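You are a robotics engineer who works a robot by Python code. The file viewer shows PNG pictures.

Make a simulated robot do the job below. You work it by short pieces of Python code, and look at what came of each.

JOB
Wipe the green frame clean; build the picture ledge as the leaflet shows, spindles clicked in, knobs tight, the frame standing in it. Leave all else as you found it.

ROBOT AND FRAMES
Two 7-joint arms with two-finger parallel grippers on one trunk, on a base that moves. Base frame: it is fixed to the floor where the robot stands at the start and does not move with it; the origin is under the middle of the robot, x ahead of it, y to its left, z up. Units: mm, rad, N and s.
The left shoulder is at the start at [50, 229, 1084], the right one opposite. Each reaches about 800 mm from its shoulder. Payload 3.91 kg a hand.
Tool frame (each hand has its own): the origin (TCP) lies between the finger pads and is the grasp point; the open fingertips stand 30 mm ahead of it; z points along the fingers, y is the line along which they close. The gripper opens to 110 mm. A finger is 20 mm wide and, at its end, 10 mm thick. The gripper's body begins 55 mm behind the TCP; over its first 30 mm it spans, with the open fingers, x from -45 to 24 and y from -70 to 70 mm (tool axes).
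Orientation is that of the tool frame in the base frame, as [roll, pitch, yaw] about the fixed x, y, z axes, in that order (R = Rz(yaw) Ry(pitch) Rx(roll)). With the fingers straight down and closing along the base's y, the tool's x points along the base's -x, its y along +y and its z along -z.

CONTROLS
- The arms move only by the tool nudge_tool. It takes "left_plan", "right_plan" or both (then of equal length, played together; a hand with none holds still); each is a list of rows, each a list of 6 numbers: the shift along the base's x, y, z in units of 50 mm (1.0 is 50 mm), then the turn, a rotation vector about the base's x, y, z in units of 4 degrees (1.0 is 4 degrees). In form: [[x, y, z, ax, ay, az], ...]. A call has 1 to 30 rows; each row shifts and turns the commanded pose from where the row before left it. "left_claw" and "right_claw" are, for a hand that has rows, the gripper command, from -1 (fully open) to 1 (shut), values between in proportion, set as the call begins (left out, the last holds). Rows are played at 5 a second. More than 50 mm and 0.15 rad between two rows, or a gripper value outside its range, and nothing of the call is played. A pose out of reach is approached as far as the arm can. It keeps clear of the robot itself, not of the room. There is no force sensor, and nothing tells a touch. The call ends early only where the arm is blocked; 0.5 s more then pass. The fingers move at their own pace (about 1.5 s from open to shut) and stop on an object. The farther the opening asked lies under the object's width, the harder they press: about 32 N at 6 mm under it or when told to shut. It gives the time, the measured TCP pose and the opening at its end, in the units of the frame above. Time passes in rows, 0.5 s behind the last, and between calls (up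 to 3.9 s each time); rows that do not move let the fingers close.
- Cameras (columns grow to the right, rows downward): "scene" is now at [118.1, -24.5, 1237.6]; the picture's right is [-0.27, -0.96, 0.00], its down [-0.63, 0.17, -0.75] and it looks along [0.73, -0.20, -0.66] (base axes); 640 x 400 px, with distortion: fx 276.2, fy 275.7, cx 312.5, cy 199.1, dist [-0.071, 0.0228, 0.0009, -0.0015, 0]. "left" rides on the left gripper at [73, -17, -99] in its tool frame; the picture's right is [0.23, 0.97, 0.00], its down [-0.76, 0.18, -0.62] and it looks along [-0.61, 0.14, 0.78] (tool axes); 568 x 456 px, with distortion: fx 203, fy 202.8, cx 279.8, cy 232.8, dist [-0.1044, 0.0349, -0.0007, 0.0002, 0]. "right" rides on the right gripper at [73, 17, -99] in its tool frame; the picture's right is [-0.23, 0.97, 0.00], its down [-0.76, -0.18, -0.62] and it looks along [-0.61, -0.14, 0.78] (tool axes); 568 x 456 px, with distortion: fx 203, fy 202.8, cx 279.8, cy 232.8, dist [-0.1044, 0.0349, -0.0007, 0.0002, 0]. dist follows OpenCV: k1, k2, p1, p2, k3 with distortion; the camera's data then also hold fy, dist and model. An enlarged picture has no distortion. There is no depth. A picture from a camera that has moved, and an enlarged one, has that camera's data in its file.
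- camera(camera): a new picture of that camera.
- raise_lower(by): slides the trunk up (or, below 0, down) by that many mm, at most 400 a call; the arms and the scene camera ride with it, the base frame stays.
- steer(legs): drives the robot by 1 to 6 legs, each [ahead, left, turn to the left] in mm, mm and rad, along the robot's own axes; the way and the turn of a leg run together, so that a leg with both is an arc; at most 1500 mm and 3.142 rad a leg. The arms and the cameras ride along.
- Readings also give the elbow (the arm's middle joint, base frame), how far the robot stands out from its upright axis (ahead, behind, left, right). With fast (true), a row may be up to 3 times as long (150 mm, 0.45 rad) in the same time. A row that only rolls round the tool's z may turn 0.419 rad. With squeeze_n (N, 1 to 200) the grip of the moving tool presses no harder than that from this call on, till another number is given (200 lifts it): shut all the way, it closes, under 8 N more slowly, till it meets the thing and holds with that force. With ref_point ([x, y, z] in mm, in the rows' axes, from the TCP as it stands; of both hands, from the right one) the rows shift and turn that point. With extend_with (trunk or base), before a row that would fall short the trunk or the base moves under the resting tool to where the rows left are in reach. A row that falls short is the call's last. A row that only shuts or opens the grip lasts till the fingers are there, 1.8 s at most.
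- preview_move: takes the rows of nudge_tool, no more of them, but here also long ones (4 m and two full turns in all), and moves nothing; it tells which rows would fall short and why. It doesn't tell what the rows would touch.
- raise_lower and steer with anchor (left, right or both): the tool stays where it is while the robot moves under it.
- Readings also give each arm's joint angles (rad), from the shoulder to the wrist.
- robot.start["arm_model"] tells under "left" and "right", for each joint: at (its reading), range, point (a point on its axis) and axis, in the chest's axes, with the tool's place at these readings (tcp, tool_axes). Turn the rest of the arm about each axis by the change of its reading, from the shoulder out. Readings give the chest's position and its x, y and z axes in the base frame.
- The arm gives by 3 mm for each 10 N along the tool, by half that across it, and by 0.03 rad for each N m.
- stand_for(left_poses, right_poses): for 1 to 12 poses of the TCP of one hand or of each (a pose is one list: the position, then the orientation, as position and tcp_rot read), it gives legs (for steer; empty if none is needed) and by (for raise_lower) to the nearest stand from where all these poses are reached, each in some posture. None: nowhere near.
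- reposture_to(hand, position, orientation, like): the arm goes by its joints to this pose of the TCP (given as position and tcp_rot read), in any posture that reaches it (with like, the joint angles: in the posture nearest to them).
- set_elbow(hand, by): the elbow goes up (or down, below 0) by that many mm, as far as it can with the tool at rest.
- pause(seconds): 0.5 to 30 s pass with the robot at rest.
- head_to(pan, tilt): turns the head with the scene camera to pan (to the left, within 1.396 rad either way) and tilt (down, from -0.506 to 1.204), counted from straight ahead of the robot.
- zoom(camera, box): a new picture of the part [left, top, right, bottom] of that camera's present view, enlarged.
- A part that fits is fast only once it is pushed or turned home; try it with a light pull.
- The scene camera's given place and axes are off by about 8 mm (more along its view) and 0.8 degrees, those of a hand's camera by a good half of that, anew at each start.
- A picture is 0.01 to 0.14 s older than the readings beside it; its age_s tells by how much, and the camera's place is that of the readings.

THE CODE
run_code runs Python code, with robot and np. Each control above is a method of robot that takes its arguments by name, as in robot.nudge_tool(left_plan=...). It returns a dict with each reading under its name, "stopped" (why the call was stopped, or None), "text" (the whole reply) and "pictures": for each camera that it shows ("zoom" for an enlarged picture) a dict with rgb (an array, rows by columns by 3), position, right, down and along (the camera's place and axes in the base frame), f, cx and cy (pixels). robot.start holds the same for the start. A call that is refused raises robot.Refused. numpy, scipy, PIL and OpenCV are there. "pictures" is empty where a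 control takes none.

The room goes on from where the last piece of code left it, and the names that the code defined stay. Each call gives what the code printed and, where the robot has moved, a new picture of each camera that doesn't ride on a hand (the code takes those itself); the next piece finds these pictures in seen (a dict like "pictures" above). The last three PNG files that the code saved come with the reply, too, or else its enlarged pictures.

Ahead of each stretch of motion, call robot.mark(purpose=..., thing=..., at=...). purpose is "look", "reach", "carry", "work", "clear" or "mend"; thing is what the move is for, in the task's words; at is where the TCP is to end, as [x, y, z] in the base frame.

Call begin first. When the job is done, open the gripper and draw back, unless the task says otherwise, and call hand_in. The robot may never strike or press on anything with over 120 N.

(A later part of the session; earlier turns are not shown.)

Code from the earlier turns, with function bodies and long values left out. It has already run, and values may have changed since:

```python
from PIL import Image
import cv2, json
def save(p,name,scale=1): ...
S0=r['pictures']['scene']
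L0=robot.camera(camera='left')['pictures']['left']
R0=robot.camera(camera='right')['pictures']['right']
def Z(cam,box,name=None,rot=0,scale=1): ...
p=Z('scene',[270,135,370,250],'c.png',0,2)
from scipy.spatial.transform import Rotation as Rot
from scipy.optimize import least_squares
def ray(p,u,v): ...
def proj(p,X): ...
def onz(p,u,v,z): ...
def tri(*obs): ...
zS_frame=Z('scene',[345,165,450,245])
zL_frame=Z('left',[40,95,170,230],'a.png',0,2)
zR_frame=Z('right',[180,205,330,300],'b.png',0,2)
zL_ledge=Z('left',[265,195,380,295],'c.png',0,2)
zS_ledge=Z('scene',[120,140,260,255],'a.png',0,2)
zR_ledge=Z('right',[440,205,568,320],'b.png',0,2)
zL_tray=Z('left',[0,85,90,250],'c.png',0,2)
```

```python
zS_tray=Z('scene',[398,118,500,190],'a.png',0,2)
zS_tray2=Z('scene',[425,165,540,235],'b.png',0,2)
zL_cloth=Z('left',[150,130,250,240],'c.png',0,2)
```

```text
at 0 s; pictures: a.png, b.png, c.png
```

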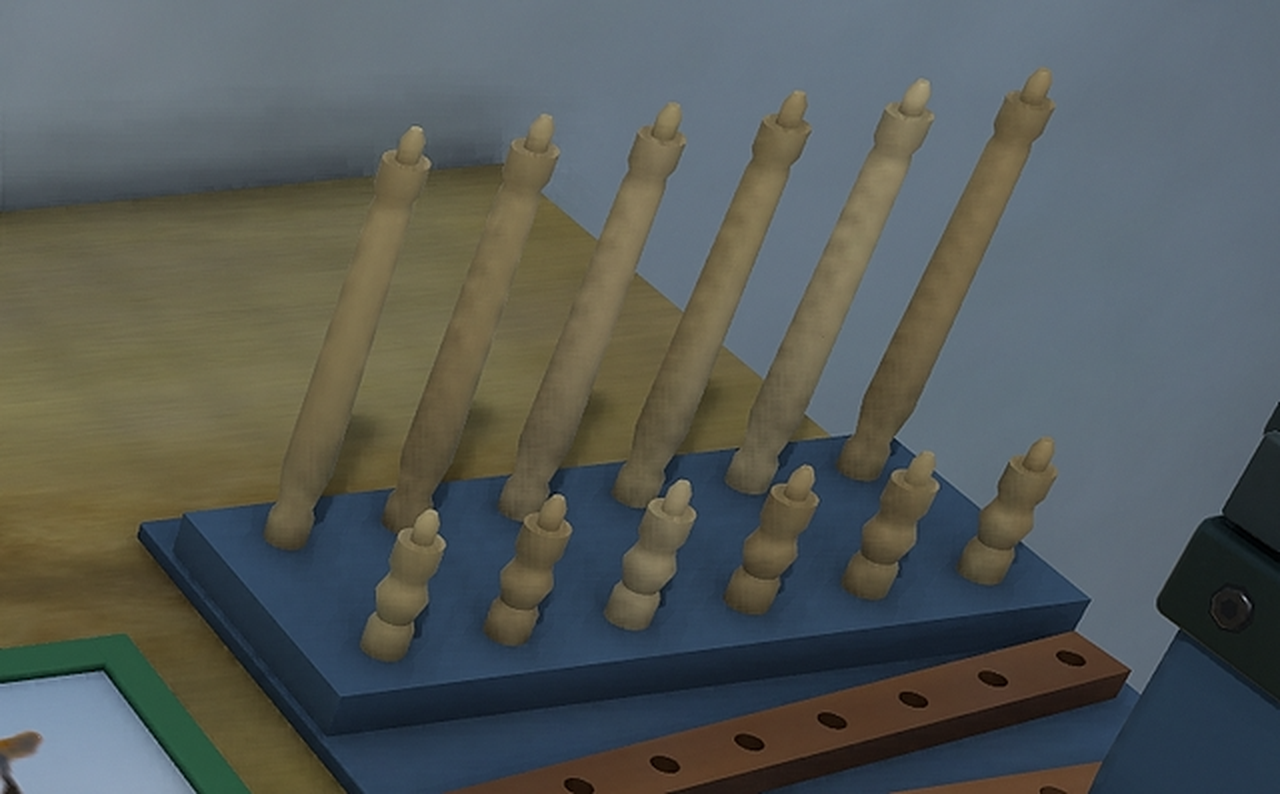

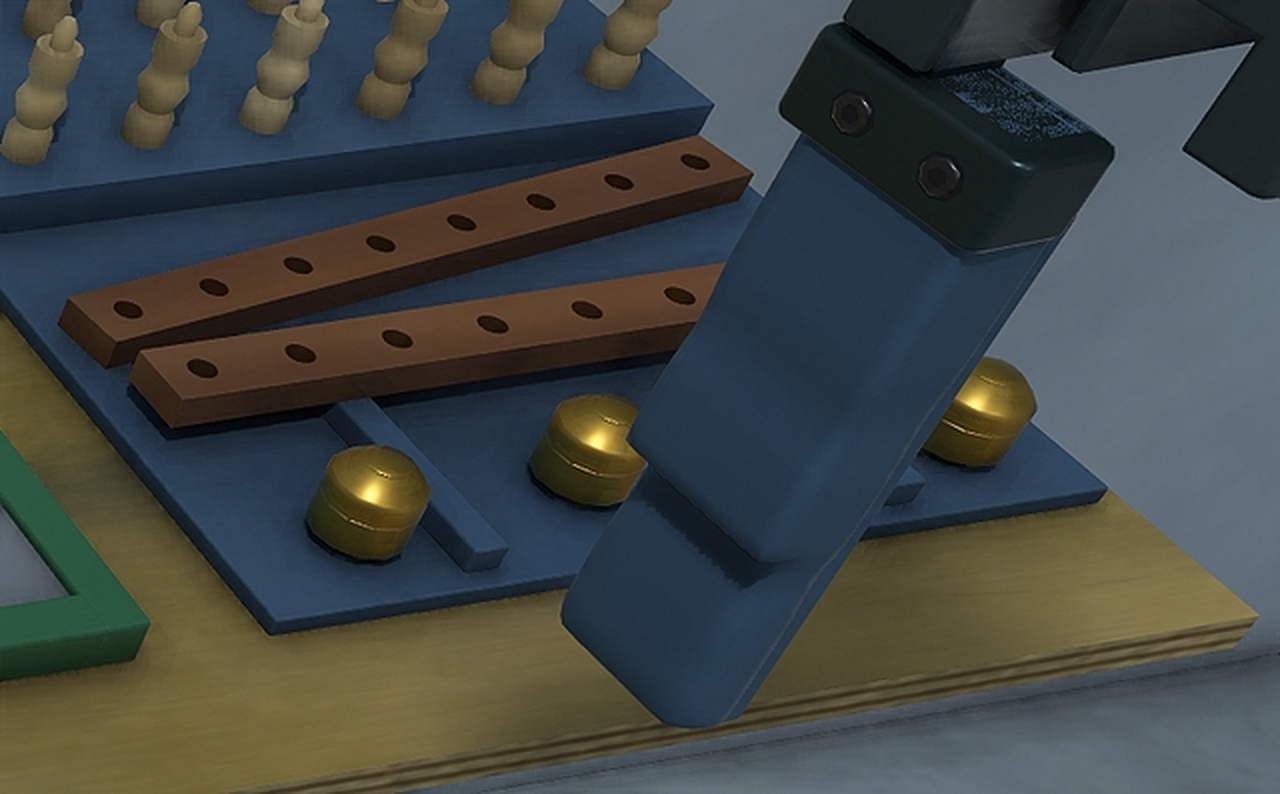

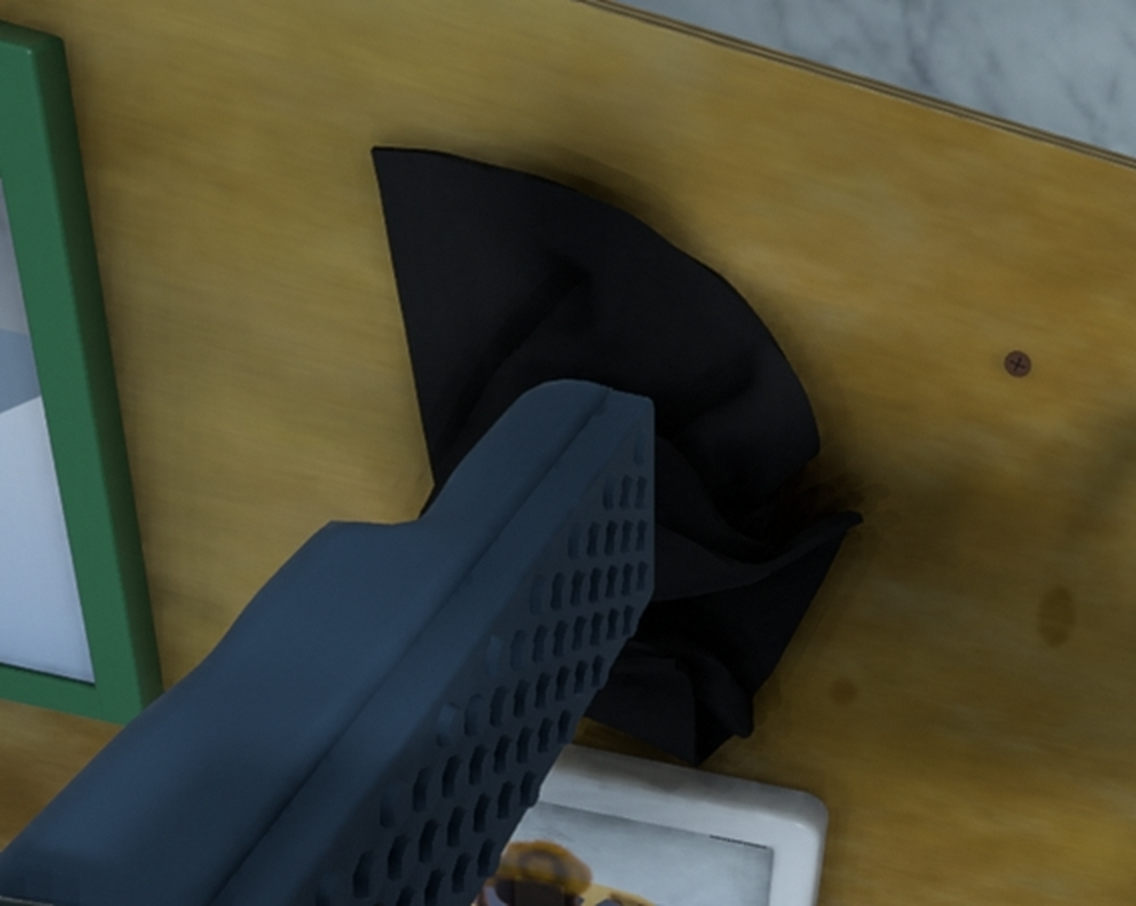

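```python
for p_,c_ in [(zS_frame,'scene'),(zS_ledge,'scene'),(zS_tray,'scene'),(zS_tray2,'scene'),(zL_frame,'left'),(zL_ledge,'left'),(zL_tray,'left'),(zL_cloth,'left'),(zR_frame,'right'),(zR_ledge,'right')]:
    p_['cam']=c_; p_['shot']=c_+'0'
def blob(p,u,v,r=12,dark=True):
    g=cv2.cvtColor(p['rgb'],cv2.COLOR_RGB2GRAY).astype(float)
    if not dark: g=255-g
    H,W=g.shape
    for it in range(2):
        x0,x1,y0,y1=max(0,int(u-r)),min(W,int(u+r+1)),max(0,int(v-r)),min(H,int(v+r+1))
        w=cv2.GaussianBlur(g[y0:y1,x0:x1],(0,0),0.6)
        bg=np.median(np.r_[w[0],w[-1],w[:,0],w[:,-1]])
        cu,cv_=int(round(u))-x0,int(round(v))-y0
        fg=np.median(w[max(0,cv_-1):cv_+2,max(0,cu-1):cu+2])
        m=(w<(bg+fg)/2).astype(np.uint8)
        n,lab=cv2.connectedComponents(m)
        l=lab[cv_,cu]
        if l==0: return u,v
        mm=cv2.morphologyEx((lab==l).astype(np.uint8),cv2.MORPH_CLOSE,np.ones((3,3),np.uint8))
        ys,xs=np.nonzero(mm);u,v=xs.mean()+x0,ys.mean()+y0
    return u,v
OBS=[]
def add(p,name,U,V,s=2,ref=None,sig=1.0):
    u,v=(U+.5)/s-.5,(V+.5)/s-.5
    if ref:
        u2,v2=blob(p,u,v,ref)
        if np.hypot(u2-u,v2-v)>2.5: print('big ref',name,u2-u,v2-v)
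        u,v=u2,v2; sig=sig*0.5
    OBS.append((p,name,u,v,sig))
# ledge holes: index 0 = left (y+) ... 5 = right
for i,(U,V) in enumerate([(476,460),(556,451),(635,442),(713,433),(791,424),(867,415)]): add(zS_ledge,f'B{i}',U,V,ref=10)
for i,(U,V) in enumerate([(423,636),(511,625),(599,614),(686,602),(771,591),(855,580)]): add(zS_ledge,f'F{i}',U,V,ref=10)
for i,(U,V) in zip([5,4,3,2,1,0],[(296,463),(386,483),(473,504),(560,524),(645,543),(728,562)]): add(zL_ledge,f'B{i}',U,V,ref=10)
for i,(U,V) in zip([5,4,3,2],[(406,226),(505,251),(601,276),(695,301)]): add(zL_ledge,f'F{i}',U,V,ref=11)
for i,(U,V) in zip([5,4,3,2,1,0],[(347,231),(446,220),(545,208),(646,197),(748,185),(851,174)]): add(zR_ledge,f'F{i}',U,V,ref=11)
for i,(U,V) in zip([4,3,2,1,0],[(315,416),(403,406),(492,397),(582,388),(673,379)]): add(zR_ledge,f'B{i}',U,V,ref=10)
add(zS_ledge,'pinFR',909,450,sig=1.5);add(zL_ledge,'pinFR',317,337,sig=1.5);add(zR_ledge,'pinFR',403,370,sig=1.5)
add(zS_ledge,'pinBR',870,93,sig=1.5);add(zR_ledge,'pinBR',492,805,sig=1.5)
# frame features
add(zS_frame,'wheel',840,449);add(zL_frame,'wheel',376,338);add(zR_frame,'wheel',699,405);add(zL_tray,'wheel',739,331)
add(zS_frame,'gNR',1048,560);add(zL_frame,'gNR',177,122);add(zR_frame,'gNR',575,305)
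add(zS_frame,'gNL',489,650);add(zL_frame,'gNL',779,284);add(zR_frame,'gNL',1053,240)
add(zS_frame,'gFR',692,101);add(zL_frame,'gFR',426,735)
add(zS_frame,'giFR',673,136);add(zL_frame,'giFR',453,713)
add(zS_frame,'giFL',279,183);add(zL_frame,'giFL',828,794)
add(zS_frame,'giNL',524,604);add(zL_frame,'giNL',739,319);add(zR_frame,'giNL',1015,279)
add(zS_frame,'giNR',978,532);add(zL_frame,'giNR',244,183);add(zR_frame,'giNR',621,332)
# rails: A far, N near; index from the left
for i,(U,V) in enumerate([(127,309),(213,287),(298,265),(380,243),(461,222),(540,202),(618,182),(694,162)]): add(zS_tray2,f'RA{i}',U,V,ref=11)
for i,(U,V) in enumerate([(202,369),(300,353),(397,339),(492,324),(587,310),(679,296)]): add(zS_tray2,f'RN{i}',U,V,ref=11)
for i,(U,V) in enumerate([(521,415),(440,404),(357,393),(273,383),(188,372),(102,361)]): add(zL_tray,f'RA{i}',U,V,ref=10)
for i,(U,V) in enumerate([(459,332),(363,308),(266,285),(166,260),(63,236)]): add(zL_tray,f'RN{i}',U,V,ref=11)
for i,(U,V) in enumerate([(492,555),(421,572),(350,588),(281,604),(214,620),(148,635),(83,650)]): add(zR_frame,f'RA{i}',U,V,ref=8)
for i,(U,V) in enumerate([(466,508),(387,518),(309,528),(232,539),(155,549)]): add(zR_frame,f'RN{i}',U,V,ref=8)
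# spindle tips
for i,(U,V) in enumerate([(417,128),(546,116),(674,104),(799,93),(923,81),(1045,70)]): add(zS_tray,f'T{i}',U,V,sig=1.5)
for i,(U,V) in enumerate([(431,511),(557,497),(682,482),(806,467),(927,453),(1047,439)]): add(zS_tray,f'S{i}',U,V,sig=1.5)
for i,(U,V) in enumerate([(289,867),(154,845),(16,821)]): add(zL_tray,f'T{i}',U,V,sig=1.5)
for i,(U,V) in enumerate([(459,619),(339,594),(216,568),(88,541)]): add(zL_tray,f'S{i}',U,V,sig=1.5)
add(zS_tray2,'trayNL',271,625);add(zL_tray,'trayNL',473,114);add(zR_frame,'trayNL',466,309)

CORR={'scene':np.zeros(6),'left':np.zeros(6),'right':np.zeros(6)}
def corrected(p,c=None):
    c=CORR[p['cam']] if c is None else c
    Rm=np.array([p['right'],p['down'],p['along']],float).T
    U_,_,Vt=np.linalg.svd(Rm);Rm=U_@Vt
    R2=Rm@Rot.from_rotvec(c[3:]).as_matrix()
    q={k:v for k,v in p.items()}
    q['position']=np.array(p['position'])+Rm@c[:3];q['right'],q['down'],q['along']=R2.T
    return q
PTS={}
def bundle(extra=None,verbose=True):
    global PTS
    from collections import defaultdict
    by=defaultdict(list)
    for o in OBS: by[o[1]].append(o)
    names=[n for n in by if len({o[0]['shot'] for o in by[n]})>1]
    X0=np.array([tri(*[(corrected(o[0]),o[2],o[3]) for o in by[n]])[0] for n in names])
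    idx={n:i for i,n in enumerate(names)}
    groups=defaultdict(list)
    for o in OBS:
        if o[1] in idx: groups[id(o[0])].append(o)
    G=[(g[0][0],np.array([idx[o[1]] for o in g]),np.array([[o[2],o[3]] for o in g]),np.array([o[4] for o in g]),g) for g in groups.values()]
    cams=['scene','left','right']
    pri={'scene':np.r_[5,5,8,[np.radians(.5)]*3],'left':np.r_[3,3,4.5,[np.radians(.3)]*3],'right':np.r_[3,3,4.5,[np.radians(.3)]*3]}
    def res(x):
        C={c:x[6*i:6*i+6]*pri[c] for i,c in enumerate(cams)};X=x[18:].reshape(-1,3)
        r=[x[:18]]
        for p,ii,uv,sg,g in G: r.append(((proj(corrected(p,C[p['cam']]),X[ii])-uv)/sg[:,None]).ravel())
        if extra: r.append(extra({n:X[i] for n,i in idx.items()},C))
        return np.concatenate(r)
    x0=np.r_[np.concatenate([CORR[c]/pri[c] for c in cams]),X0.ravel()]
    s=least_squares(res,x0,loss='soft_l1',f_scale=2)
    for i,c in enumerate(cams): CORR[c]=s.x[6*i:6*i+6]*pri[c]
    PTS={n:s.x[18:].reshape(-1,3)[i] for n,i in idx.items()}
    if verbose:
        for c in cams: print(c,CORR[c][:3],np.degrees(CORR[c][3:]))
        print('rms',np.sqrt(np.mean(s.fun**2)))
        for p,ii,uv,sg,g in G:
            e=proj(corrected(p),s.x[18:].reshape(-1,3)[ii])-uv
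            for o,ee in zip(g,e):
                if np.linalg.norm(ee)>2.5*o[4]: print('  out',p['shot'],o[1],ee)
    return s
def extra0(P,C):
    r=[]
    zs=[P[f'{a}{i}'][2] for a in 'BF' for i in range(6)]
    r+=list((np.array(zs)-np.mean(zs))/0.2)
    zs=[P[n][2] for n in ['gNR','gNL','gFR','giFR','giFL','giNL','giNR']]
    r+=list((np.array(zs)-np.mean(zs))/0.3)
    return np.array(r)
s=bundle(extra0)
for n,X in PTS.items(): print(n,X)
```

```text
scene [  7.9    3.15 -16.94] [-0.01  0.43 -0.64]
left [-0.3   1.59  0.93] [-0.01 -0.47  0.07]
right [ 1.85 -0.1   2.51] [-0.12  0.25 -0.03]
rms 0.3770204549481008
B0 [702.25 199.62 760.86]
B1 [700.23 170.52 760.88]
B2 [698.3  141.5  760.86]
B3 [696.37 112.44 760.86]
B4 [694.41  83.41 760.84]
B5 [692.37  54.4  760.86]
F0 [611.   205.66 760.87]
F1 [609.02 176.68 760.87]
F2 [606.9  147.59 760.86]
F3 [604.83 118.5  760.86]
F4 [602.86  89.51 760.89]
F5 [600.97  60.48 760.82]
pinFR [598.44  31.18 820.55]
pinBR [688.68  24.8  905.82]
wheel [ 532.45 -443.45  751.06]
gNR [ 480.49 -471.31  752.96]
gNL [ 488.06 -317.77  753.02]
gFR [ 683.3 -483.2  753. ]
giFR [ 669.45 -468.95  752.98]
giFL [ 676.68 -341.15  753.  ]
giNL [ 500.56 -332.07  753.06]
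giNR [ 493.58 -460.01  753.11]
RA0 [ 583.84 -535.32  755.9 ]
RA1 [ 586.6  -564.48  755.66]
RA2 [ 589.13 -593.48  755.61]
RA3 [ 592.04 -622.84  755.32]
RA4 [ 594.38 -651.47  755.57]
RA5 [ 597.3  -681.01  755.1 ]
RA6 [ 599.93 -710.04  755.06]
RN0 [ 549.66 -531.53  763.89]
RN1 [ 548.56 -560.61  763.82]
RN2 [ 547.45 -589.91  763.64]
RN3 [ 546.22 -619.08  763.54]
RN4 [ 545.02 -648.09  763.49]
T0 [ 702.97 -544.57  893.01]
T1 [ 700.43 -582.31  893.49]
T2 [ 699.16 -621.6   892.93]
S0 [ 647.56 -541.32  808.25]
S1 [ 645.01 -579.01  808.53]
S2 [ 643.39 -617.81  808.14]
S3 [ 641.86 -657.09  807.7 ]
trayNL [ 479.09 -508.95  744.18]
at 0 s; pictures: none, as the robot has not moved
```

```python
for p_,c_ in [(S0,'scene'),(L0,'left'),(R0,'right')]: p_['cam']=c_;p_['shot']=c_+'0'
cS,cL,cR=corrected(S0),corrected(L0),corrected(R0)
def o2(p,U,V,z,s=2): return onz(corrected(p),(U+.5)/s-.5,(V+.5)/s-.5,z)
print('table edge',[o2(S0,U,V,741) for U,V in [(1075,441),(790,495),(453,553),(0,628)]])
print('table back',[o2(S0,U,V,741) for U,V in [(880,266),(690,280),(365,311),(0,351)]])
print('foot',o2(S0,805,768,10),o2(R0,517,223,10),o2(L0,385,93,10))
print('loop',o2(S0,733,738,3),o2(R0,570,248,3))
print('cup',o2(R0,510,112,0),o2(R0,510,100,80))
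print('strip',o2(L0,820,268,20),o2(L0,915,182,20),o2(R0,1025,147,20))
print('wheels',o2(R0,700,130,80),o2(R0,885,75,80),o2(L0,740,95,80),o2(L0,540,35,80))
print('leg top',o2(S0,785,505,500))
print('basket',o2(R0,290,290,0),o2(R0,195,320,350))
print('leaflet',o2(L0,912,440,741),o2(S0,55,587,741),o2(S0,140,451,741))
Z('right',[220,0,568,130],'a.png',0,2);Z('left',[170,0,480,150],'b.png',0,2)
```

```text
table edge [array([ 422.08, -753.1 ,  741.  ]), array([ 443.06, -328.65,  741.  ]), array([463.19,  54.69, 741.  ]), array([484.12, 482.21, 741.  ])]
table back [array([ 919.02, -786.17,  741.  ]), array([ 950.7 , -391.88,  741.  ]), array([988.01, 183.96, 741.  ]), array([1018.1 ,  746.36,  741.  ])]
foot [ 304.12 -468.43   10.  ] [ 306.82 -475.21   10.  ] [ 307.75 -469.79   10.  ]
loop [ 395.78 -354.29    3.  ] [ 393.47 -361.39    3.  ]
cup [  92.56 -430.      0.  ] [  81.89 -418.59   80.  ]
strip [407.62 664.13  20.  ] [179.66 774.62  20.  ] [409.6  675.59  20.  ]
wheels [213.52 -48.79  80.  ] [208.5  305.36  80.  ] [149.9  267.35  80.  ] [ 159.44 -149.3    80.  ]
leg top [ 588.45 -453.24  500.  ]
basket [  306.99 -1129.38     0.  ] [  273.39 -1114.78   350.  ]
leaflet [519.35 459.09 741.  ] [520.51 453.46 741.  ] [714.03 441.23 741.  ]
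at 0 s; pictures: a.png, b.png
```

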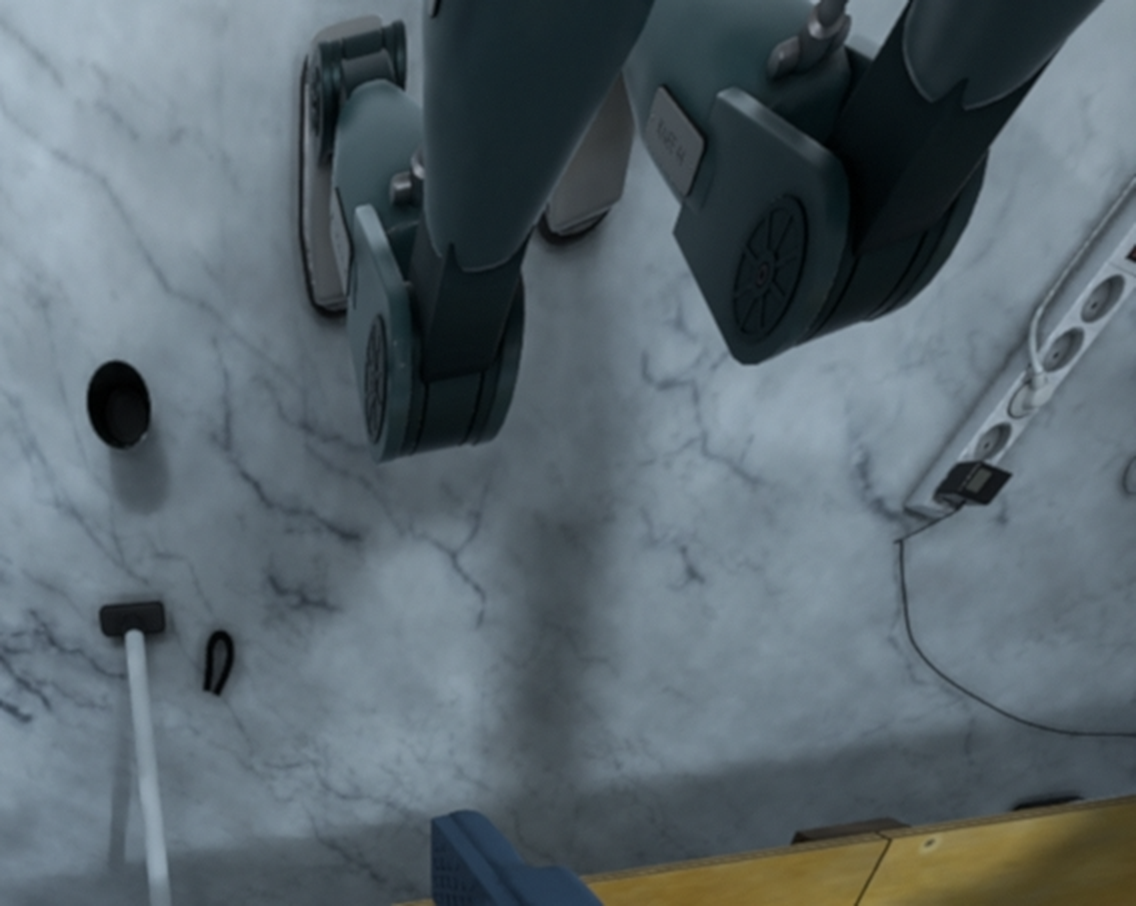

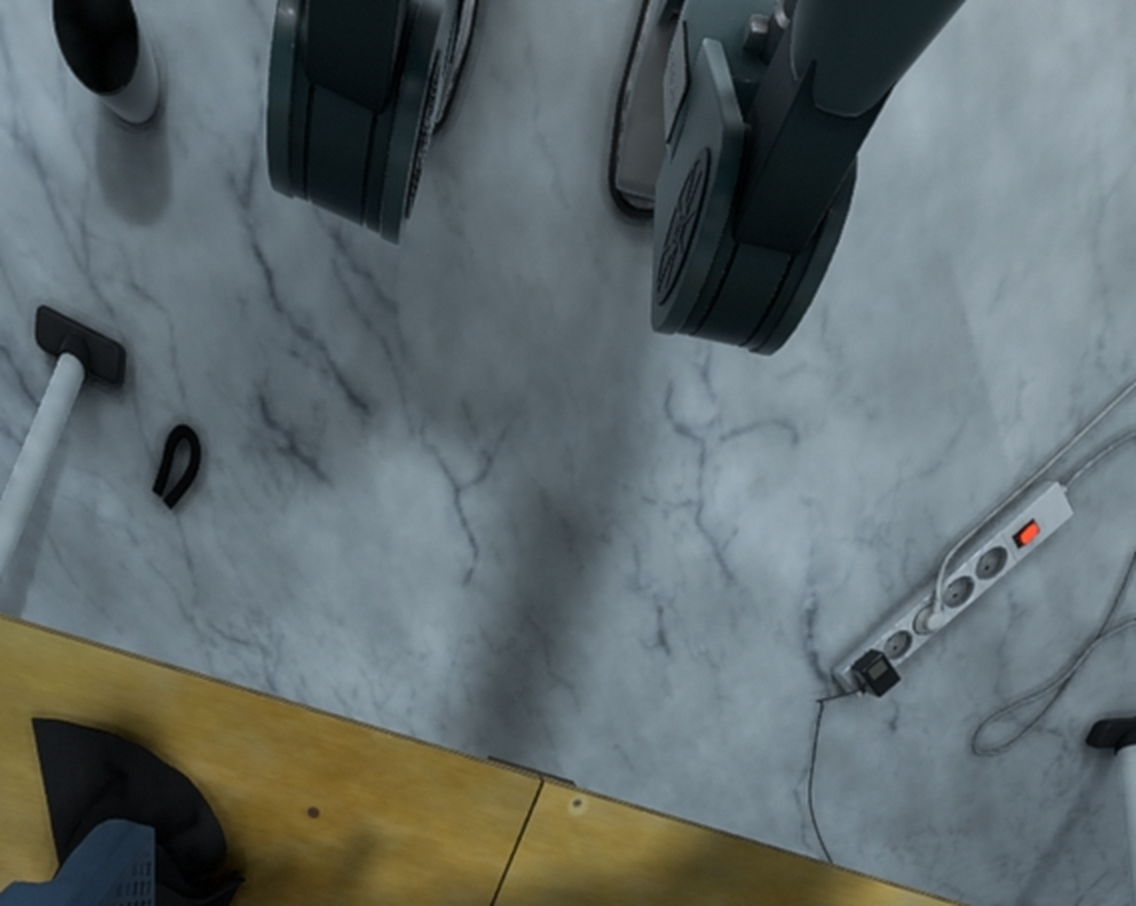

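```python
AM=robot.start['arm_model']
def fk(h,q,allpts=False):
    m=AM[h];R=np.eye(3);t=np.zeros(3);P=[];A=[]
    for i in range(7):
        a=np.array(m['axis'][i]);a=a/np.linalg.norm(a);p=np.array(m['point'][i])
        P.append(R@p+t);A.append(R@a)
        Ri=Rot.from_rotvec(a*(q[i]-m['at'][i])).as_matrix()
        t=R@(p-Ri@p)+t;R=R@Ri
    tcp=R@np.array(m['tcp'])+t;Rt=R@np.array(m['tool_axes']).T
    return (tcp,Rt,np.array(P),np.array(A)) if allpts else (tcp,Rt)
def Rz(a): return Rot.from_euler('z',a).as_matrix()
def ik(h,pos,R,stand,q0,iters=60,margin=0.05):
    # stand: x,y,heading,chest z
    Rb=Rz(stand[2]);p=Rb.T@(np.array(pos)-np.array([stand[0],stand[1],stand[3]]));Rg=Rb.T@R
    lo,hi=np.array(AM[h]['range']).T;lo=lo+margin;hi=hi-margin;q=np.clip(np.array(q0,float),lo,hi)
    for it in range(iters):
        t,Rt,P,A=fk(h,q,True)
        e=np.r_[(p-t)/300,Rot.from_matrix(Rg@Rt.T).as_rotvec()]
        if np.linalg.norm(e)<3e-4: break
        J=np.vstack([np.cross(A,t-P).T/300,A.T]);free=np.ones(7,bool)
        for k in range(3):
            Jf=J*free;dq=Jf.T@np.linalg.solve(Jf@Jf.T+1e-3*np.eye(6),e)
            bad=((q<=lo)&(dq<0))|((q>=hi)&(dq>0))
            if not bad.any(): break
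            free&=~bad
        s=min(1,0.4/np.abs(dq).max());q=np.clip(q+s*dq,lo,hi)
    t,Rt,P,A=fk(h,q,True)
    return q,np.linalg.norm(p-t),np.linalg.norm(Rot.from_matrix(Rg@Rt.T).as_rotvec()),(Rb@P.T).T+np.array([stand[0],stand[1],stand[3]])
def Rdown(yaw): # yaw 0: tool x=-X, y=+Y
    return Rz(yaw)@np.diag([-1.,1,-1])
q0R=robot.start['right_joint angles'];q0L=robot.start['left_joint angles']
print(fk('right',q0R,True)[2]); print(fk('right',np.zeros(7),True))
LY=np.arctan2(PTS['B0'][0]-PTS['B5'][0],PTS['B0'][1]-PTS['B5'][1])*-1;print('ledge yaw',np.degrees(LY))
yw=np.pi/2+LY
print(Rdown(yw))
keys={'T5':([692,-737,900],yw),'T0':([703,-545,880],yw),'B0':([702,200,880],yw),'B0hi':([702,170,1000],yw),'B5hi':([690,0,1050],yw),'kBL':([704,229,935],yw),'S5':([636,-733,810],yw),'F0':([611,206,812],yw),'kFL':([613,235,850],yw),'kn':([495,-730,780],yw)}
for st in [(200,-60,.44,1084),(220,-60,.44,1084),(200,-40,.55,1084),(230,-50,.35,1084),(240,-60,.5,1120),(220,-80,.6,1084)]:
    print(st)
    for k,(p,y) in keys.items():
        q,ep,er,P=ik('right',p,Rdown(y),st,[1.4,.8,-1.2,1.2,-1.2,1.6,-1])
        print('  ',k,round(ep,1),round(er,3),q,P[3])
```

```text
[[  50.   -164.6     0.  ]
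 [  50.   -229.      0.  ]
 [  43.88 -321.5     7.04]
 [  46.82 -537.78   33.44]
 [ 125.02 -493.23   72.29]
 [ 269.59 -365.73  138.96]
 [ 269.63 -365.78   83.96]]
(array([  49.98, -228.92, -799.89]), array([[-1., -0., -0.],
       [-0.,  1., -0.],
       [ 0., -0., -1.]]), array([[  50.  , -164.6 ,    0.  ],
       [  50.  , -229.  ,    0.  ],
       [  50.01, -228.94,  -92.96],
       [  69.98, -229.  , -309.96],
       [  50.  , -228.99, -405.93],
       [  49.98, -228.91, -609.89],
       [  49.97, -228.92, -664.89]]), array([[ 0., -1.,  0.],
       [-1.,  0., -0.],
       [ 0.,  0., -1.],
       [ 0., -1., -0.],
       [-0.,  0., -1.],
       [ 0., -1.,  0.],
       [-0., -0., -1.]]))
ledge yaw -3.891878014289269
[[-0.07 -1.    0.  ]
 [-1.    0.07  0.  ]
 [ 0.    0.   -1.  ]]
(200, -60, 0.44, 1084)
   T5 0.0 0.0 [-0.97  1.93 -1.16  0.47 -2.56 -1.38 -2.59] [ 542.56 -479.26 1129.87]
   T0 0.0 0.0 [-0.62  2.48 -1.01  1.53 -2.81 -0.79 -2.43] [ 561.18 -368.5  1267.7 ]
   B0 103.5 0.419 [ 1.69  0.24 -1.82  1.09 -1.43  1.4  -2.95] [ 641.05 -164.78 1114.54]
   B0hi 84.8 0.419 [ 1.73  0.32 -1.56  1.15 -1.37  1.67 -2.95] [ 644.67 -192.01 1133.33]
   B5hi 28.4 0.09 [ 1.68  0.59 -1.22  1.72 -1.44  1.96 -2.95] [ 649.99 -275.22 1119.2 ]
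   kBL 106.2 0.46 [ 1.56  0.16 -1.4   0.97 -1.7   1.67 -2.95] [ 635.51 -142.03 1084.1 ]
   S5 0.0 0.0 [-1.06  1.96 -1.11  0.83 -2.43 -1.09 -2.81] [ 550.78 -473.   1124.45]
   F0 21.9 0.087 [ 1.63 -0.01 -1.95  1.19 -1.39  1.25 -2.95] [ 612.98  -93.04 1094.03]
   kFL 41.4 0.167 [ 1.69 -0.06 -1.93  1.08 -1.32  1.31 -2.95] [ 604.79  -81.51 1112.4 ]
   kn 1.5 0.009 [-0.02  1.94 -1.79  1.23 -2.81 -0.75 -2.95] [ 467.07 -514.8  1177.37]
(220, -60, 0.44, 1084)
   T5 0.0 0.0 [-0.86  2.   -1.28  0.64 -2.53 -1.31 -2.67] [ 565.68 -471.24 1151.27]
   T0 0.0 0.0 [-0.58  2.49 -1.05  1.6  -2.81 -0.75 -2.46] [ 572.44 -370.06 1276.62]
   B0 87.4 0.354 [ 1.69  0.2  -1.82  1.12 -1.41  1.4  -2.95] [ 657.77 -153.96 1115.73]
   B0hi 68.1 0.347 [ 1.49  0.22 -1.09  1.18 -1.75  1.94 -2.95] [ 661.31 -161.73 1067.47]
   B5hi 18.0 0.057 [ 1.68  0.59 -1.22  1.75 -1.41  1.96 -2.95] [ 669.75 -275.99 1120.6 ]
   kBL 55.4 0.324 [ 1.66  0.09 -1.55  1.02 -1.54  1.57 -2.95] [ 645.99 -121.23 1111.03]
   S5 0.0 0.0 [-0.93  1.96 -1.19  0.92 -2.46 -1.04 -2.85] [ 565.03 -475.43 1137.7 ]
   F0 0.0 0.0 [ 1.39 -0.02 -1.6   1.23 -1.73  1.49 -2.95] [ 627.5   -93.01 1028.99]
   kFL 15.1 0.067 [ 1.63 -0.1  -1.82  1.11 -1.41  1.37 -2.95] [ 618.33  -69.82 1096.95]
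   kn 6.0 0.037 [ 0.01  1.94 -1.84  1.25 -2.81 -0.74 -2.95] [ 482.72 -516.24 1178.87]
(200, -40, 0.55, 1084)
   T5 84.2 0.25 [-0.98  1.5  -1.72  0.08 -2.02 -1.61 -2.44] [ 492.   -490.55 1062.92]
   T0 0.0 0.0 [-0.5   2.35 -1.22  1.47 -2.81 -0.82 -2.5 ] [ 572.52 -353.44 1261.37]
   B0 72.1 0.296 [ 1.69  0.41 -1.81  1.28 -1.45  1.41 -2.95] [ 665.25 -147.34 1114.  ]
   B0hi 54.9 0.281 [ 1.51  0.44 -1.16  1.33 -1.66  1.91 -2.95] [ 668.53 -157.77 1074.97]
   B5hi 21.4 0.067 [ 1.7   0.81 -1.23  1.84 -1.38  1.96 -2.95] [ 664.17 -272.94 1119.87]
   kBL 79.6 0.35 [ 1.74  0.35 -1.76  1.16 -1.37  1.5  -2.95] [ 658.48 -128.75 1132.08]
   S5 0.0 0.0 [-0.92  1.7  -1.31  0.56 -2.42 -1.21 -2.78] [ 540.86 -463.13 1092.1 ]
   F0 0.1 0.0 [ 1.33  0.22 -1.5   1.41 -1.8   1.55 -2.91] [ 641.47  -92.94 1012.85]
   kFL 0.0 0.0 [ 1.41  0.12 -1.47  1.29 -1.75  1.6  -2.94] [ 633.07  -64.95 1035.06]
   kn 4.3 0.026 [ 0.51  1.88 -2.38  1.01 -2.81 -0.87 -2.95] [ 473.52 -491.82 1148.64]
(230, -50, 0.35, 1084)
   T5 0.1 0.0 [-0.9   2.04 -1.05  0.61 -2.72 -1.3  -2.6 ] [ 550.08 -479.78 1153.84]
   T0 5.8 0.016 [-0.64  2.52 -0.94  1.56 -2.81 -0.77 -2.46] [ 567.36 -377.91 1270.29]
   B0 96.4 0.39 [ 1.7   0.12 -1.84  1.1  -1.39  1.39 -2.95] [ 650.64 -157.86 1119.33]
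   B0hi 75.2 0.382 [ 1.76  0.21 -1.57  1.16 -1.34  1.66 -2.95] [ 654.46 -185.72 1140.73]
   B5hi 21.7 0.069 [ 1.67  0.5  -1.21  1.73 -1.42  1.96 -2.95] [ 662.73 -275.9  1120.11]
   kBL 98.5 0.436 [ 1.75  0.05 -1.78  0.98 -1.32  1.48 -2.95] [ 641.37 -137.78 1135.07]
   S5 0.0 0.0 [-0.91  2.   -1.02  0.9  -2.67 -1.01 -2.75] [ 544.64 -486.5  1145.7 ]
   F0 2.1 0.008 [ 1.51 -0.12 -1.76  1.21 -1.57  1.37 -2.95] [ 621.97  -90.13 1060.48]
   kFL 28.5 0.119 [ 1.68 -0.18 -1.9   1.09 -1.33  1.32 -2.95] [ 611.68  -74.18 1109.29]
   kn 4.4 0.027 [-0.23  1.96 -1.58  1.26 -2.81 -0.74 -2.95] [ 477.38 -517.09 1179.88]
(240, -60, 0.5, 1120)
   T5 0.0 0.0 [-0.81  1.92 -1.39  0.74 -2.45 -1.22 -2.77] [ 594.84 -466.48 1177.84]
   T0 0.0 0.0 [-0.67  2.43 -1.16  1.67 -2.54 -0.69 -2.73] [ 623.8  -356.93 1290.68]
   B0 55.4 0.217 [ 1.64  0.2  -1.85  1.2  -1.45  1.35 -2.95] [ 684.18 -128.33 1136.42]
   B0hi 32.8 0.17 [ 1.81  0.29 -1.73  1.34 -1.32  1.53 -2.95] [ 685.85 -157.87 1189.62]
   B5hi 1.2 0.004 [ 1.56  0.69 -1.16  1.86 -1.46  1.96 -2.95] [ 701.61 -277.31 1124.99]
   kBL 67.3 0.282 [ 1.72  0.15 -1.82  1.09 -1.36  1.43 -2.95] [ 675.98 -113.98 1160.56]
   S5 0.0 0.0 [-0.84  1.83 -1.27  0.91 -2.46 -0.98 -2.91] [ 582.39 -481.18 1155.1 ]
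   F0 0.1 0.0 [ 1.28  0.05 -1.57  1.32 -1.84  1.49 -2.87] [ 653.02  -90.17 1032.5 ]
   kFL 0.1 0.0 [ 1.36 -0.04 -1.53  1.2  -1.79  1.53 -2.91] [ 643.22  -63.77 1055.23]
   kn 11.7 0.073 [ 0.4   1.86 -2.25  1.16 -2.81 -0.73 -2.95] [ 503.37 -521.03 1181.36]
(220, -80, 0.6, 1084)
   T5 0.0 0.0 [-0.54  1.92 -1.71  0.77 -2.43 -1.28 -2.78] [ 594.7  -461.72 1161.39]
   T0 0.0 0.0 [-0.43  2.43 -1.31  1.68 -2.76 -0.72 -2.56] [ 593.34 -364.68 1284.02]
   B0 57.7 0.234 [ 1.69  0.32 -1.82  1.2  -1.41  1.41 -2.95] [ 681.33 -135.97 1114.9 ]
   B0hi 41.5 0.209 [ 1.53  0.35 -1.16  1.26 -1.69  1.92 -2.95] [ 686.22 -145.69 1078.85]
   B5hi 3.9 0.012 [ 1.71  0.77 -1.24  1.8  -1.37  1.96 -2.95] [ 696.7  -276.5  1122.57]
   kBL 64.3 0.287 [ 1.76  0.25 -1.8   1.08 -1.33  1.48 -2.95] [ 670.77 -117.87 1137.49]
   S5 0.0 0.0 [-0.48  1.85 -1.68  0.98 -2.44 -1.02 -2.93] [ 585.91 -474.47 1144.89]
   F0 0.0 0.0 [ 1.34  0.15 -1.51  1.33 -1.8   1.54 -2.86] [ 654.06  -91.26 1015.45]
   kFL 0.0 0.0 [ 1.42  0.05 -1.48  1.19 -1.74  1.59 -2.91] [ 642.02  -64.25 1038.28]
   kn 12.2 0.074 [ 0.46  1.98 -2.35  1.24 -2.81 -0.75 -2.95] [ 503.27 -515.11 1176.26]
at 0 s; pictures: none, as the robot has not moved
```

```python
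yw=-np.pi/2+LY
keys={'T5':([692,-737,900],yw),'T0':([703,-545,880],yw),'B0':([702,200,880],yw),'B0hi':([702,170,1040],yw),'B5hi':([690,0,1050],yw),'kBL':([704,229,935],yw),'S5':([636,-733,810],yw),'F0':([611,206,812],yw),'kFL':([613,235,850],yw),'kn':([495,-730,780],yw)}
for st in [(230,-50,.35,1084),(240,-60,.5,1084),(240,-40,.45,1084),(260,-40,.45,1084),(260,-60,.6,1084),(240,-20,.3,1084)]:
    print(st)
    for k,(p,y) in keys.items():
        q,ep,er,P=ik('right',p,Rdown(y),st,[1.2,.8,-1.2,1.2,-1.5,1.4,0.3])
        print('  ',k,round(ep,1),round(er,3),q,P[3], round(np.linalg.norm(P[5]-P[1])))
zS_gl=Z('scene',[170,0,330,190],'a.png',0,2); zS_gr=Z('scene',[470,60,640,240],'b.png',0,2)
```

```text
(230, -50, 0.35, 1084)
   T5 0.0 0.0 [ 1.09  1.63 -1.14  0.61 -1.52  1.56 -2.16] [ 466.7  -537.91 1090.94] 594
   T0 0.0 0.0 [ 1.07  1.85 -1.27  1.58 -1.44  1.39 -1.41] [ 406.88 -552.01 1121.41] 457
   B0 0.0 0.0 [ 1.48 -0.12 -1.45  0.9  -1.73  1.62 -0.14] [ 621.31  -89.33 1058.43] 567
   B0hi 0.0 0.0 [ 1.74 -0.07 -1.31  0.94 -1.58  1.87 -0.13] [ 626.3  -107.08 1141.33] 562
   B5hi 0.0 0.0 [ 1.69  0.5  -1.23  1.64 -1.43  1.96  0.04] [ 662.18 -276.07 1124.34] 445
   kBL 0.0 0.0 [ 1.59 -0.28 -1.41  0.63 -1.68  1.68 -0.24] [ 593.75  -48.97 1094.35] 592
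   S5 0.0 0.0 [ 1.    1.79 -1.65  0.9  -1.05  1.17 -2.15] [ 423.2  -550.16 1108.02] 567
   F0 0.0 0.0 [ 1.34 -0.11 -1.53  1.19 -1.81  1.55  0.15] [ 616.1   -94.33 1013.63] 527
   kFL 0.1 0.0 [ 1.41 -0.22 -1.49  1.04 -1.76  1.59  0.1 ] [ 602.65  -65.46 1038.35] 549
   kn 0.0 0.0 [ 1.17  2.13 -1.98  1.27 -1.07  0.96 -2.22] [ 317.7  -552.   1135.12] 515
(240, -60, 0.5, 1084)
   T5 0.0 0.0 [ 1.14  1.91 -1.5   0.75 -1.22  1.45 -2.18] [ 470.89 -535.6  1120.74] 582
   T0 0.0 0.0 [ 1.06  2.12 -1.42  1.68 -1.34  1.26 -1.46] [ 415.32 -538.13 1157.  ] 437
   B0 0.0 0.0 [ 1.46  0.1  -1.43  1.14 -1.73  1.64  0.03] [ 669.74  -98.32 1051.9 ] 535
   B0hi 0.1 0.0 [ 1.71  0.14 -1.29  1.17 -1.56  1.9   0.04] [ 674.33 -112.97 1132.21] 531
   B5hi 0.1 0.0 [ 1.71  0.69 -1.24  1.8  -1.36  1.95  0.17] [ 698.91 -277.52 1124.75] 410
   kBL 0.0 0.0 [ 1.57 -0.03 -1.4   0.94 -1.68  1.71 -0.04] [ 651.94  -64.46 1085.91] 561
   S5 0.0 0.0 [ 1.21  2.01 -1.92  0.97 -1.02  1.13 -2.2 ] [ 435.19 -542.92 1118.07] 558
   F0 0.0 0.0 [ 1.32  0.06 -1.51  1.36 -1.82  1.56  0.29] [ 657.42  -90.89 1009.39] 500
   kFL 0.0 0.0 [ 1.4  -0.04 -1.48  1.22 -1.77  1.61  0.24] [ 646.38  -63.66 1033.32] 522
   kn 0.0 0.0 [ 1.31  2.35 -2.09  1.26 -1.11  0.98 -2.29] [ 327.63 -537.19 1128.73] 516
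(240, -40, 0.45, 1084)
   T5 0.0 0.0 [ 1.08  1.76 -1.38  0.55 -1.28  1.5  -2.26] [ 488.38 -516.39 1106.1 ] 598
   T0 0.0 0.0 [ 1.06  2.04 -1.38  1.61 -1.35  1.29 -1.5 ] [ 413.17 -527.09 1147.82] 452
   B0 0.0 0.0 [ 1.45  0.09 -1.43  1.17 -1.73  1.65  0.01] [ 666.33  -97.87 1050.83] 530
   B0hi 0.0 0.0 [ 1.71  0.14 -1.28  1.19 -1.55  1.9   0.03] [ 670.32 -112.29 1131.7 ] 527
   B5hi 0.1 0.0 [ 1.71  0.68 -1.23  1.8  -1.36  1.95  0.13] [ 687.93 -277.64 1124.71] 410
   kBL 0.0 0.0 [ 1.56 -0.03 -1.4   0.99 -1.68  1.71 -0.05] [ 650.62  -64.07 1084.77] 556
   S5 0.0 0.0 [ 1.19  1.9  -1.91  0.84 -0.97  1.16 -2.26] [ 444.54 -528.23 1108.69] 573
   F0 0.0 0.0 [ 1.32  0.06 -1.52  1.4  -1.82  1.57  0.28] [ 654.83  -91.31 1008.21] 493
   kFL 0.0 0.0 [ 1.4  -0.04 -1.48  1.27 -1.77  1.61  0.24] [ 645.31  -63.74 1032.06] 515
   kn 0.0 0.0 [ 1.31  2.26 -2.08  1.18 -1.08  1.01 -2.33] [ 332.01 -528.21 1121.98] 530
(260, -40, 0.45, 1084)
   T5 0.0 0.0 [ 1.12  1.86 -1.46  0.69 -1.24  1.46 -2.23] [ 481.75 -523.63 1115.98] 588
   T0 0.0 0.0 [ 1.06  2.11 -1.41  1.67 -1.34  1.27 -1.5 ] [ 415.29 -526.6  1155.22] 438
   B0 0.0 0.0 [ 1.45  0.1  -1.43  1.25 -1.73  1.65  0.08] [ 686.78  -99.49 1048.64] 518
   B0hi 0.0 0.0 [ 1.7   0.14 -1.27  1.27 -1.54  1.91  0.1 ] [ 690.98 -113.21 1129.87] 515
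   B5hi 0.0 0.0 [ 1.7   0.67 -1.21  1.87 -1.33  1.96  0.21] [ 708.46 -276.13 1122.67] 395
   kBL 0.0 0.0 [ 1.55 -0.02 -1.39  1.07 -1.67  1.72  0.03] [ 672.3   -66.89 1082.6 ] 545
   S5 0.0 0.0 [ 1.2   1.96 -1.92  0.91 -1.    1.14 -2.25] [ 444.76 -530.98 1114.1 ] 565
   F0 0.0 0.0 [ 1.32  0.04 -1.52  1.44 -1.83  1.57  0.34] [ 672.78  -88.13 1006.63] 484
   kFL 0.0 0.0 [ 1.39 -0.05 -1.49  1.32 -1.77  1.62  0.3 ] [ 663.4   -61.18 1030.53] 506
   kn 0.0 0.0 [ 1.32  2.31 -2.09  1.2  -1.09  1.   -2.35] [ 337.08 -525.09 1123.16] 526
(260, -60, 0.6, 1084)
   T5 0.0 0.0 [ 1.24  2.08 -1.66  0.79 -1.19  1.43 -2.23] [ 482.9  -524.02 1126.16] 579
   T0 0.0 0.0 [ 1.1   2.32 -1.55  1.74 -1.3   1.2  -1.53] [ 421.88 -518.19 1173.11] 424
   B0 0.0 0.0 [ 1.43  0.26 -1.41  1.35 -1.73  1.66  0.17] [ 713.91  -99.38 1045.8 ] 501
   B0hi 0.0 0.0 [ 1.69  0.3  -1.26  1.37 -1.53  1.93  0.2 ] [ 718.3  -111.19 1124.97] 498
   B5hi 0.0 0.0 [ 1.71  0.82 -1.21  1.95 -1.29  1.96  0.3 ] [ 734.42 -272.85 1121.95] 375
   kBL 0.0 0.0 [ 1.54  0.15 -1.38  1.19 -1.67  1.73  0.13] [ 700.94  -67.98 1078.54] 528
   S5 0.0 0.0 [ 1.34  2.19 -2.01  0.97 -1.07  1.15 -2.26] [ 445.77 -529.62 1113.3 ] 558
   F0 0.1 0.0 [ 1.31  0.18 -1.5   1.52 -1.83  1.58  0.42] [ 697.15  -82.02 1005.52] 470
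   kFL 0.0 0.0 [ 1.38  0.09 -1.47  1.4  -1.77  1.62  0.39] [ 687.85  -55.88 1028.34] 493
   kn 0.0 0.0 [ 1.28  2.46 -2.22  1.2  -0.94  0.93 -2.45] [ 363.94 -519.04 1139.42] 526
(240, -20, 0.3, 1084)
   T5 1.7 0.004 [ 1.48  1.35 -1.02  0.13 -2.04  1.61 -2.43] [ 525.81 -483.69 1087.04] 611
   T0 0.0 0.0 [ 1.08  1.8  -1.25  1.5  -1.45  1.42 -1.49] [ 405.98 -529.03 1113.67] 473
   B0 0.0 0.0 [ 1.47 -0.07 -1.45  1.05 -1.73  1.63 -0.09] [ 635.39  -92.71 1054.5 ] 548
   B0hi 0.0 0.0 [ 1.73 -0.02 -1.3   1.07 -1.56  1.88 -0.08] [ 638.95 -109.06 1137.77] 545
   B5hi 0.1 0.0 [ 1.69  0.53 -1.22  1.7  -1.4   1.96  0.03] [ 659.09 -275.66 1124.1 ] 432
   kBL 0.0 0.0 [ 1.58 -0.21 -1.41  0.84 -1.67  1.7  -0.16] [ 617.    -56.56 1089.45] 573
   S5 0.0 0.0 [ 0.96  1.66 -1.58  0.69 -1.04  1.24 -2.26] [ 440.36 -522.73 1088.89] 587
   F0 0.0 0.0 [ 1.32 -0.08 -1.54  1.32 -1.82  1.56  0.19] [ 627.65  -94.03 1009.91] 507
   kFL 0.0 0.0 [ 1.4  -0.18 -1.5   1.19 -1.77  1.6   0.15] [ 617.92  -65.53 1034.3 ] 528
   kn 0.0 0.0 [ 1.17  2.03 -1.98  1.13 -1.01  1.   -2.32] [ 330.15 -531.02 1123.69] 537
at 0 s; pictures: a.png, b.png
```

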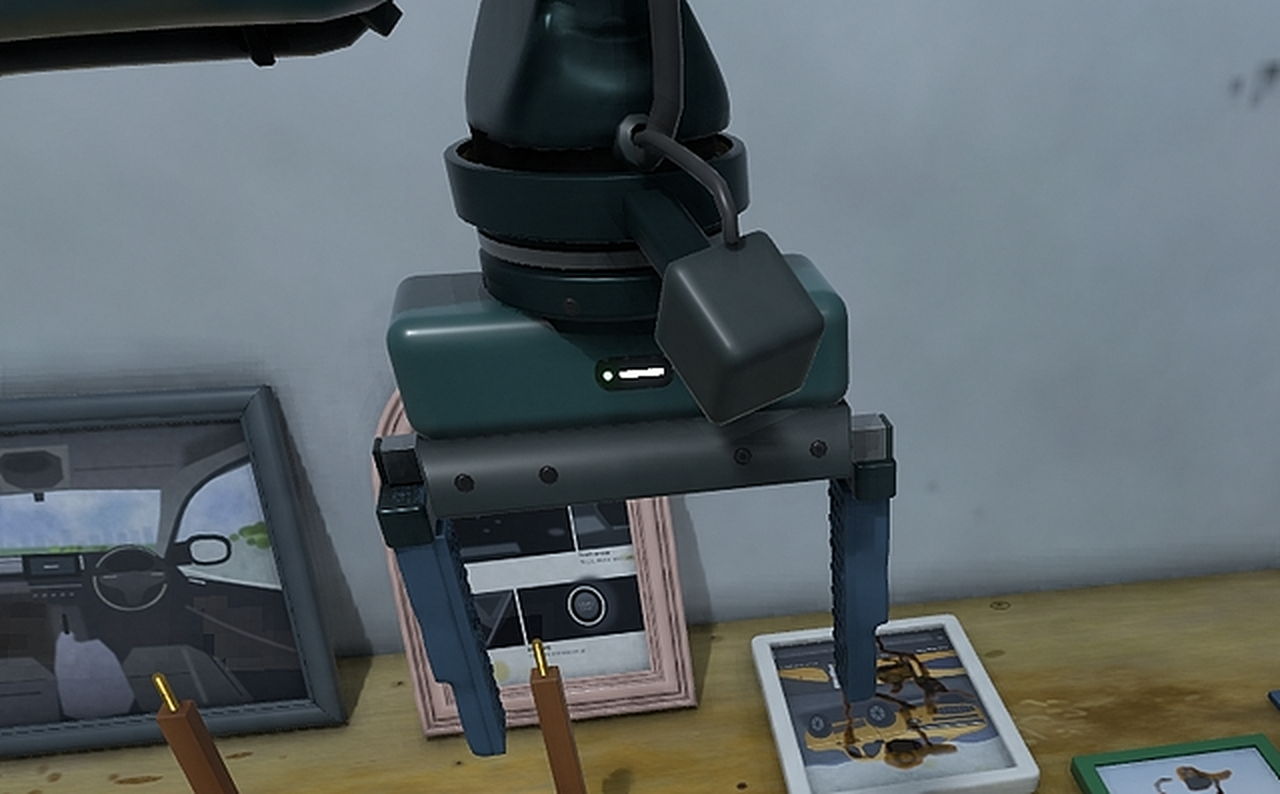

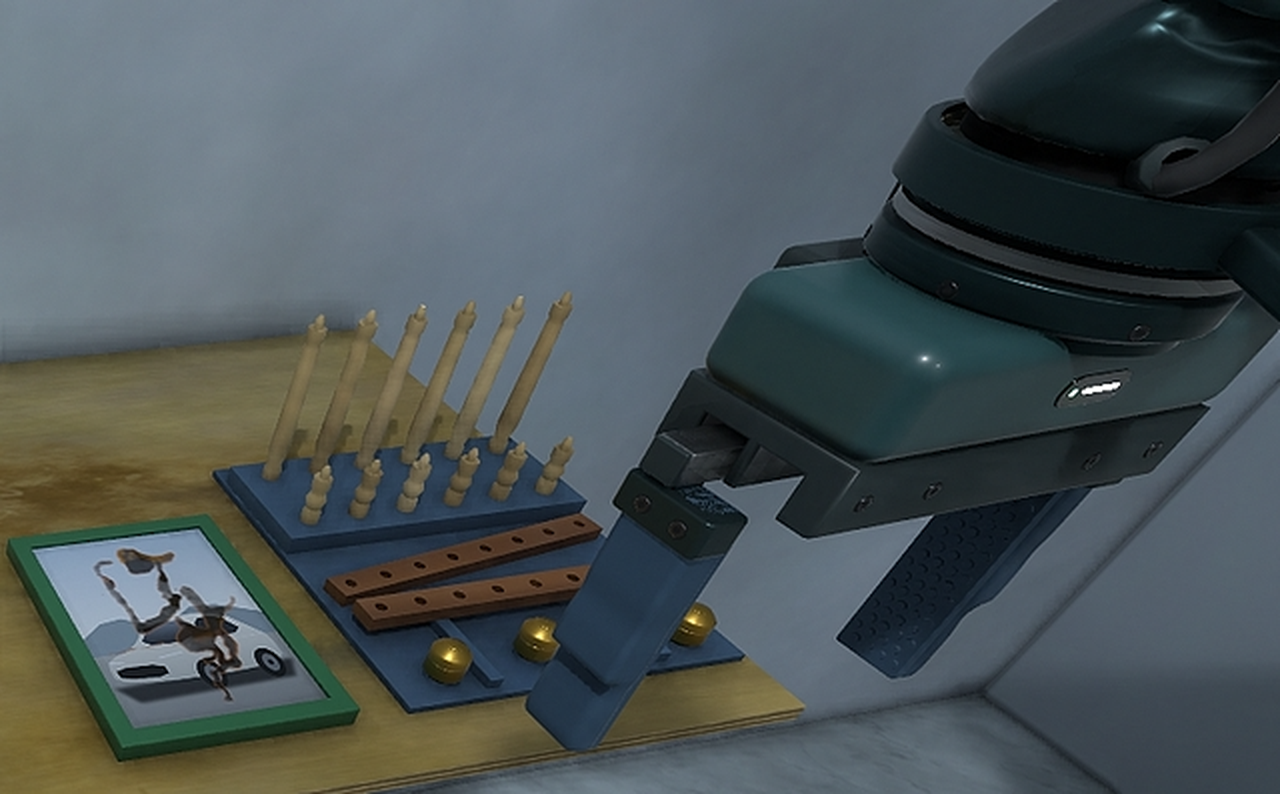

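```python
def Z(cam,box,name=None,rot=0,scale=2,shot=None,gamma=None):
    r=robot.zoom(camera=cam,box=[float(b) for b in box]); p=r['pictures']['zoom']; p['cam']=cam; p['shot']=cam+str(SHOT)
    if name: show(p,name,scale,gamma,rot)
    return p
def show(p,name,scale=2,gamma=None,rot=0,pts=None):
    a=p['rgb']
    if gamma: a=(255*(a/255.)**gamma).astype(np.uint8)
    im=Image.fromarray(a)
    if scale!=1: im=im.resize((int(im.width*scale),int(im.height*scale)),Image.LANCZOS)
    if pts is not None:
        a=np.array(im)
        for u,v in proj(corrected(p),pts):
            if abs(u)<5000 and abs(v)<5000: cv2.drawMarker(a,(int(round((u+.5)*scale-.5)),int(round((v+.5)*scale-.5))),(255,0,0),cv2.MARKER_CROSS,9,1)
        im=Image.fromarray(a)
    if rot: im=im.rotate(rot,expand=True)
    im.save(name)
SHOT=0
zS_cloth=Z('scene',[285,188,365,245],'a.png',gamma=0.45)
show(zL_cloth,'b.png',gamma=0.45)
zR_cloth=Z('right',[330,195,420,275],'c.png',gamma=0.45)
cs=corrected(zS_frame)
for U,V in [(428,230),(480,190),(612,197),(752,298),(772,455),(740,540),(462,428)]: print(o2(zS_frame,U,V,751))
```

```text
[ 646.69 -376.28  751.  ]
[ 660.43 -399.85  751.  ]
[ 647.44 -436.93  751.  ]
[ 594.86 -453.39  751.  ]
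[ 534.96 -424.45  751.  ]
[ 508.44 -399.42  751.  ]
[ 565.67 -348.05  751.  ]
at 0 s; pictures: a.png, b.png, c.png
```

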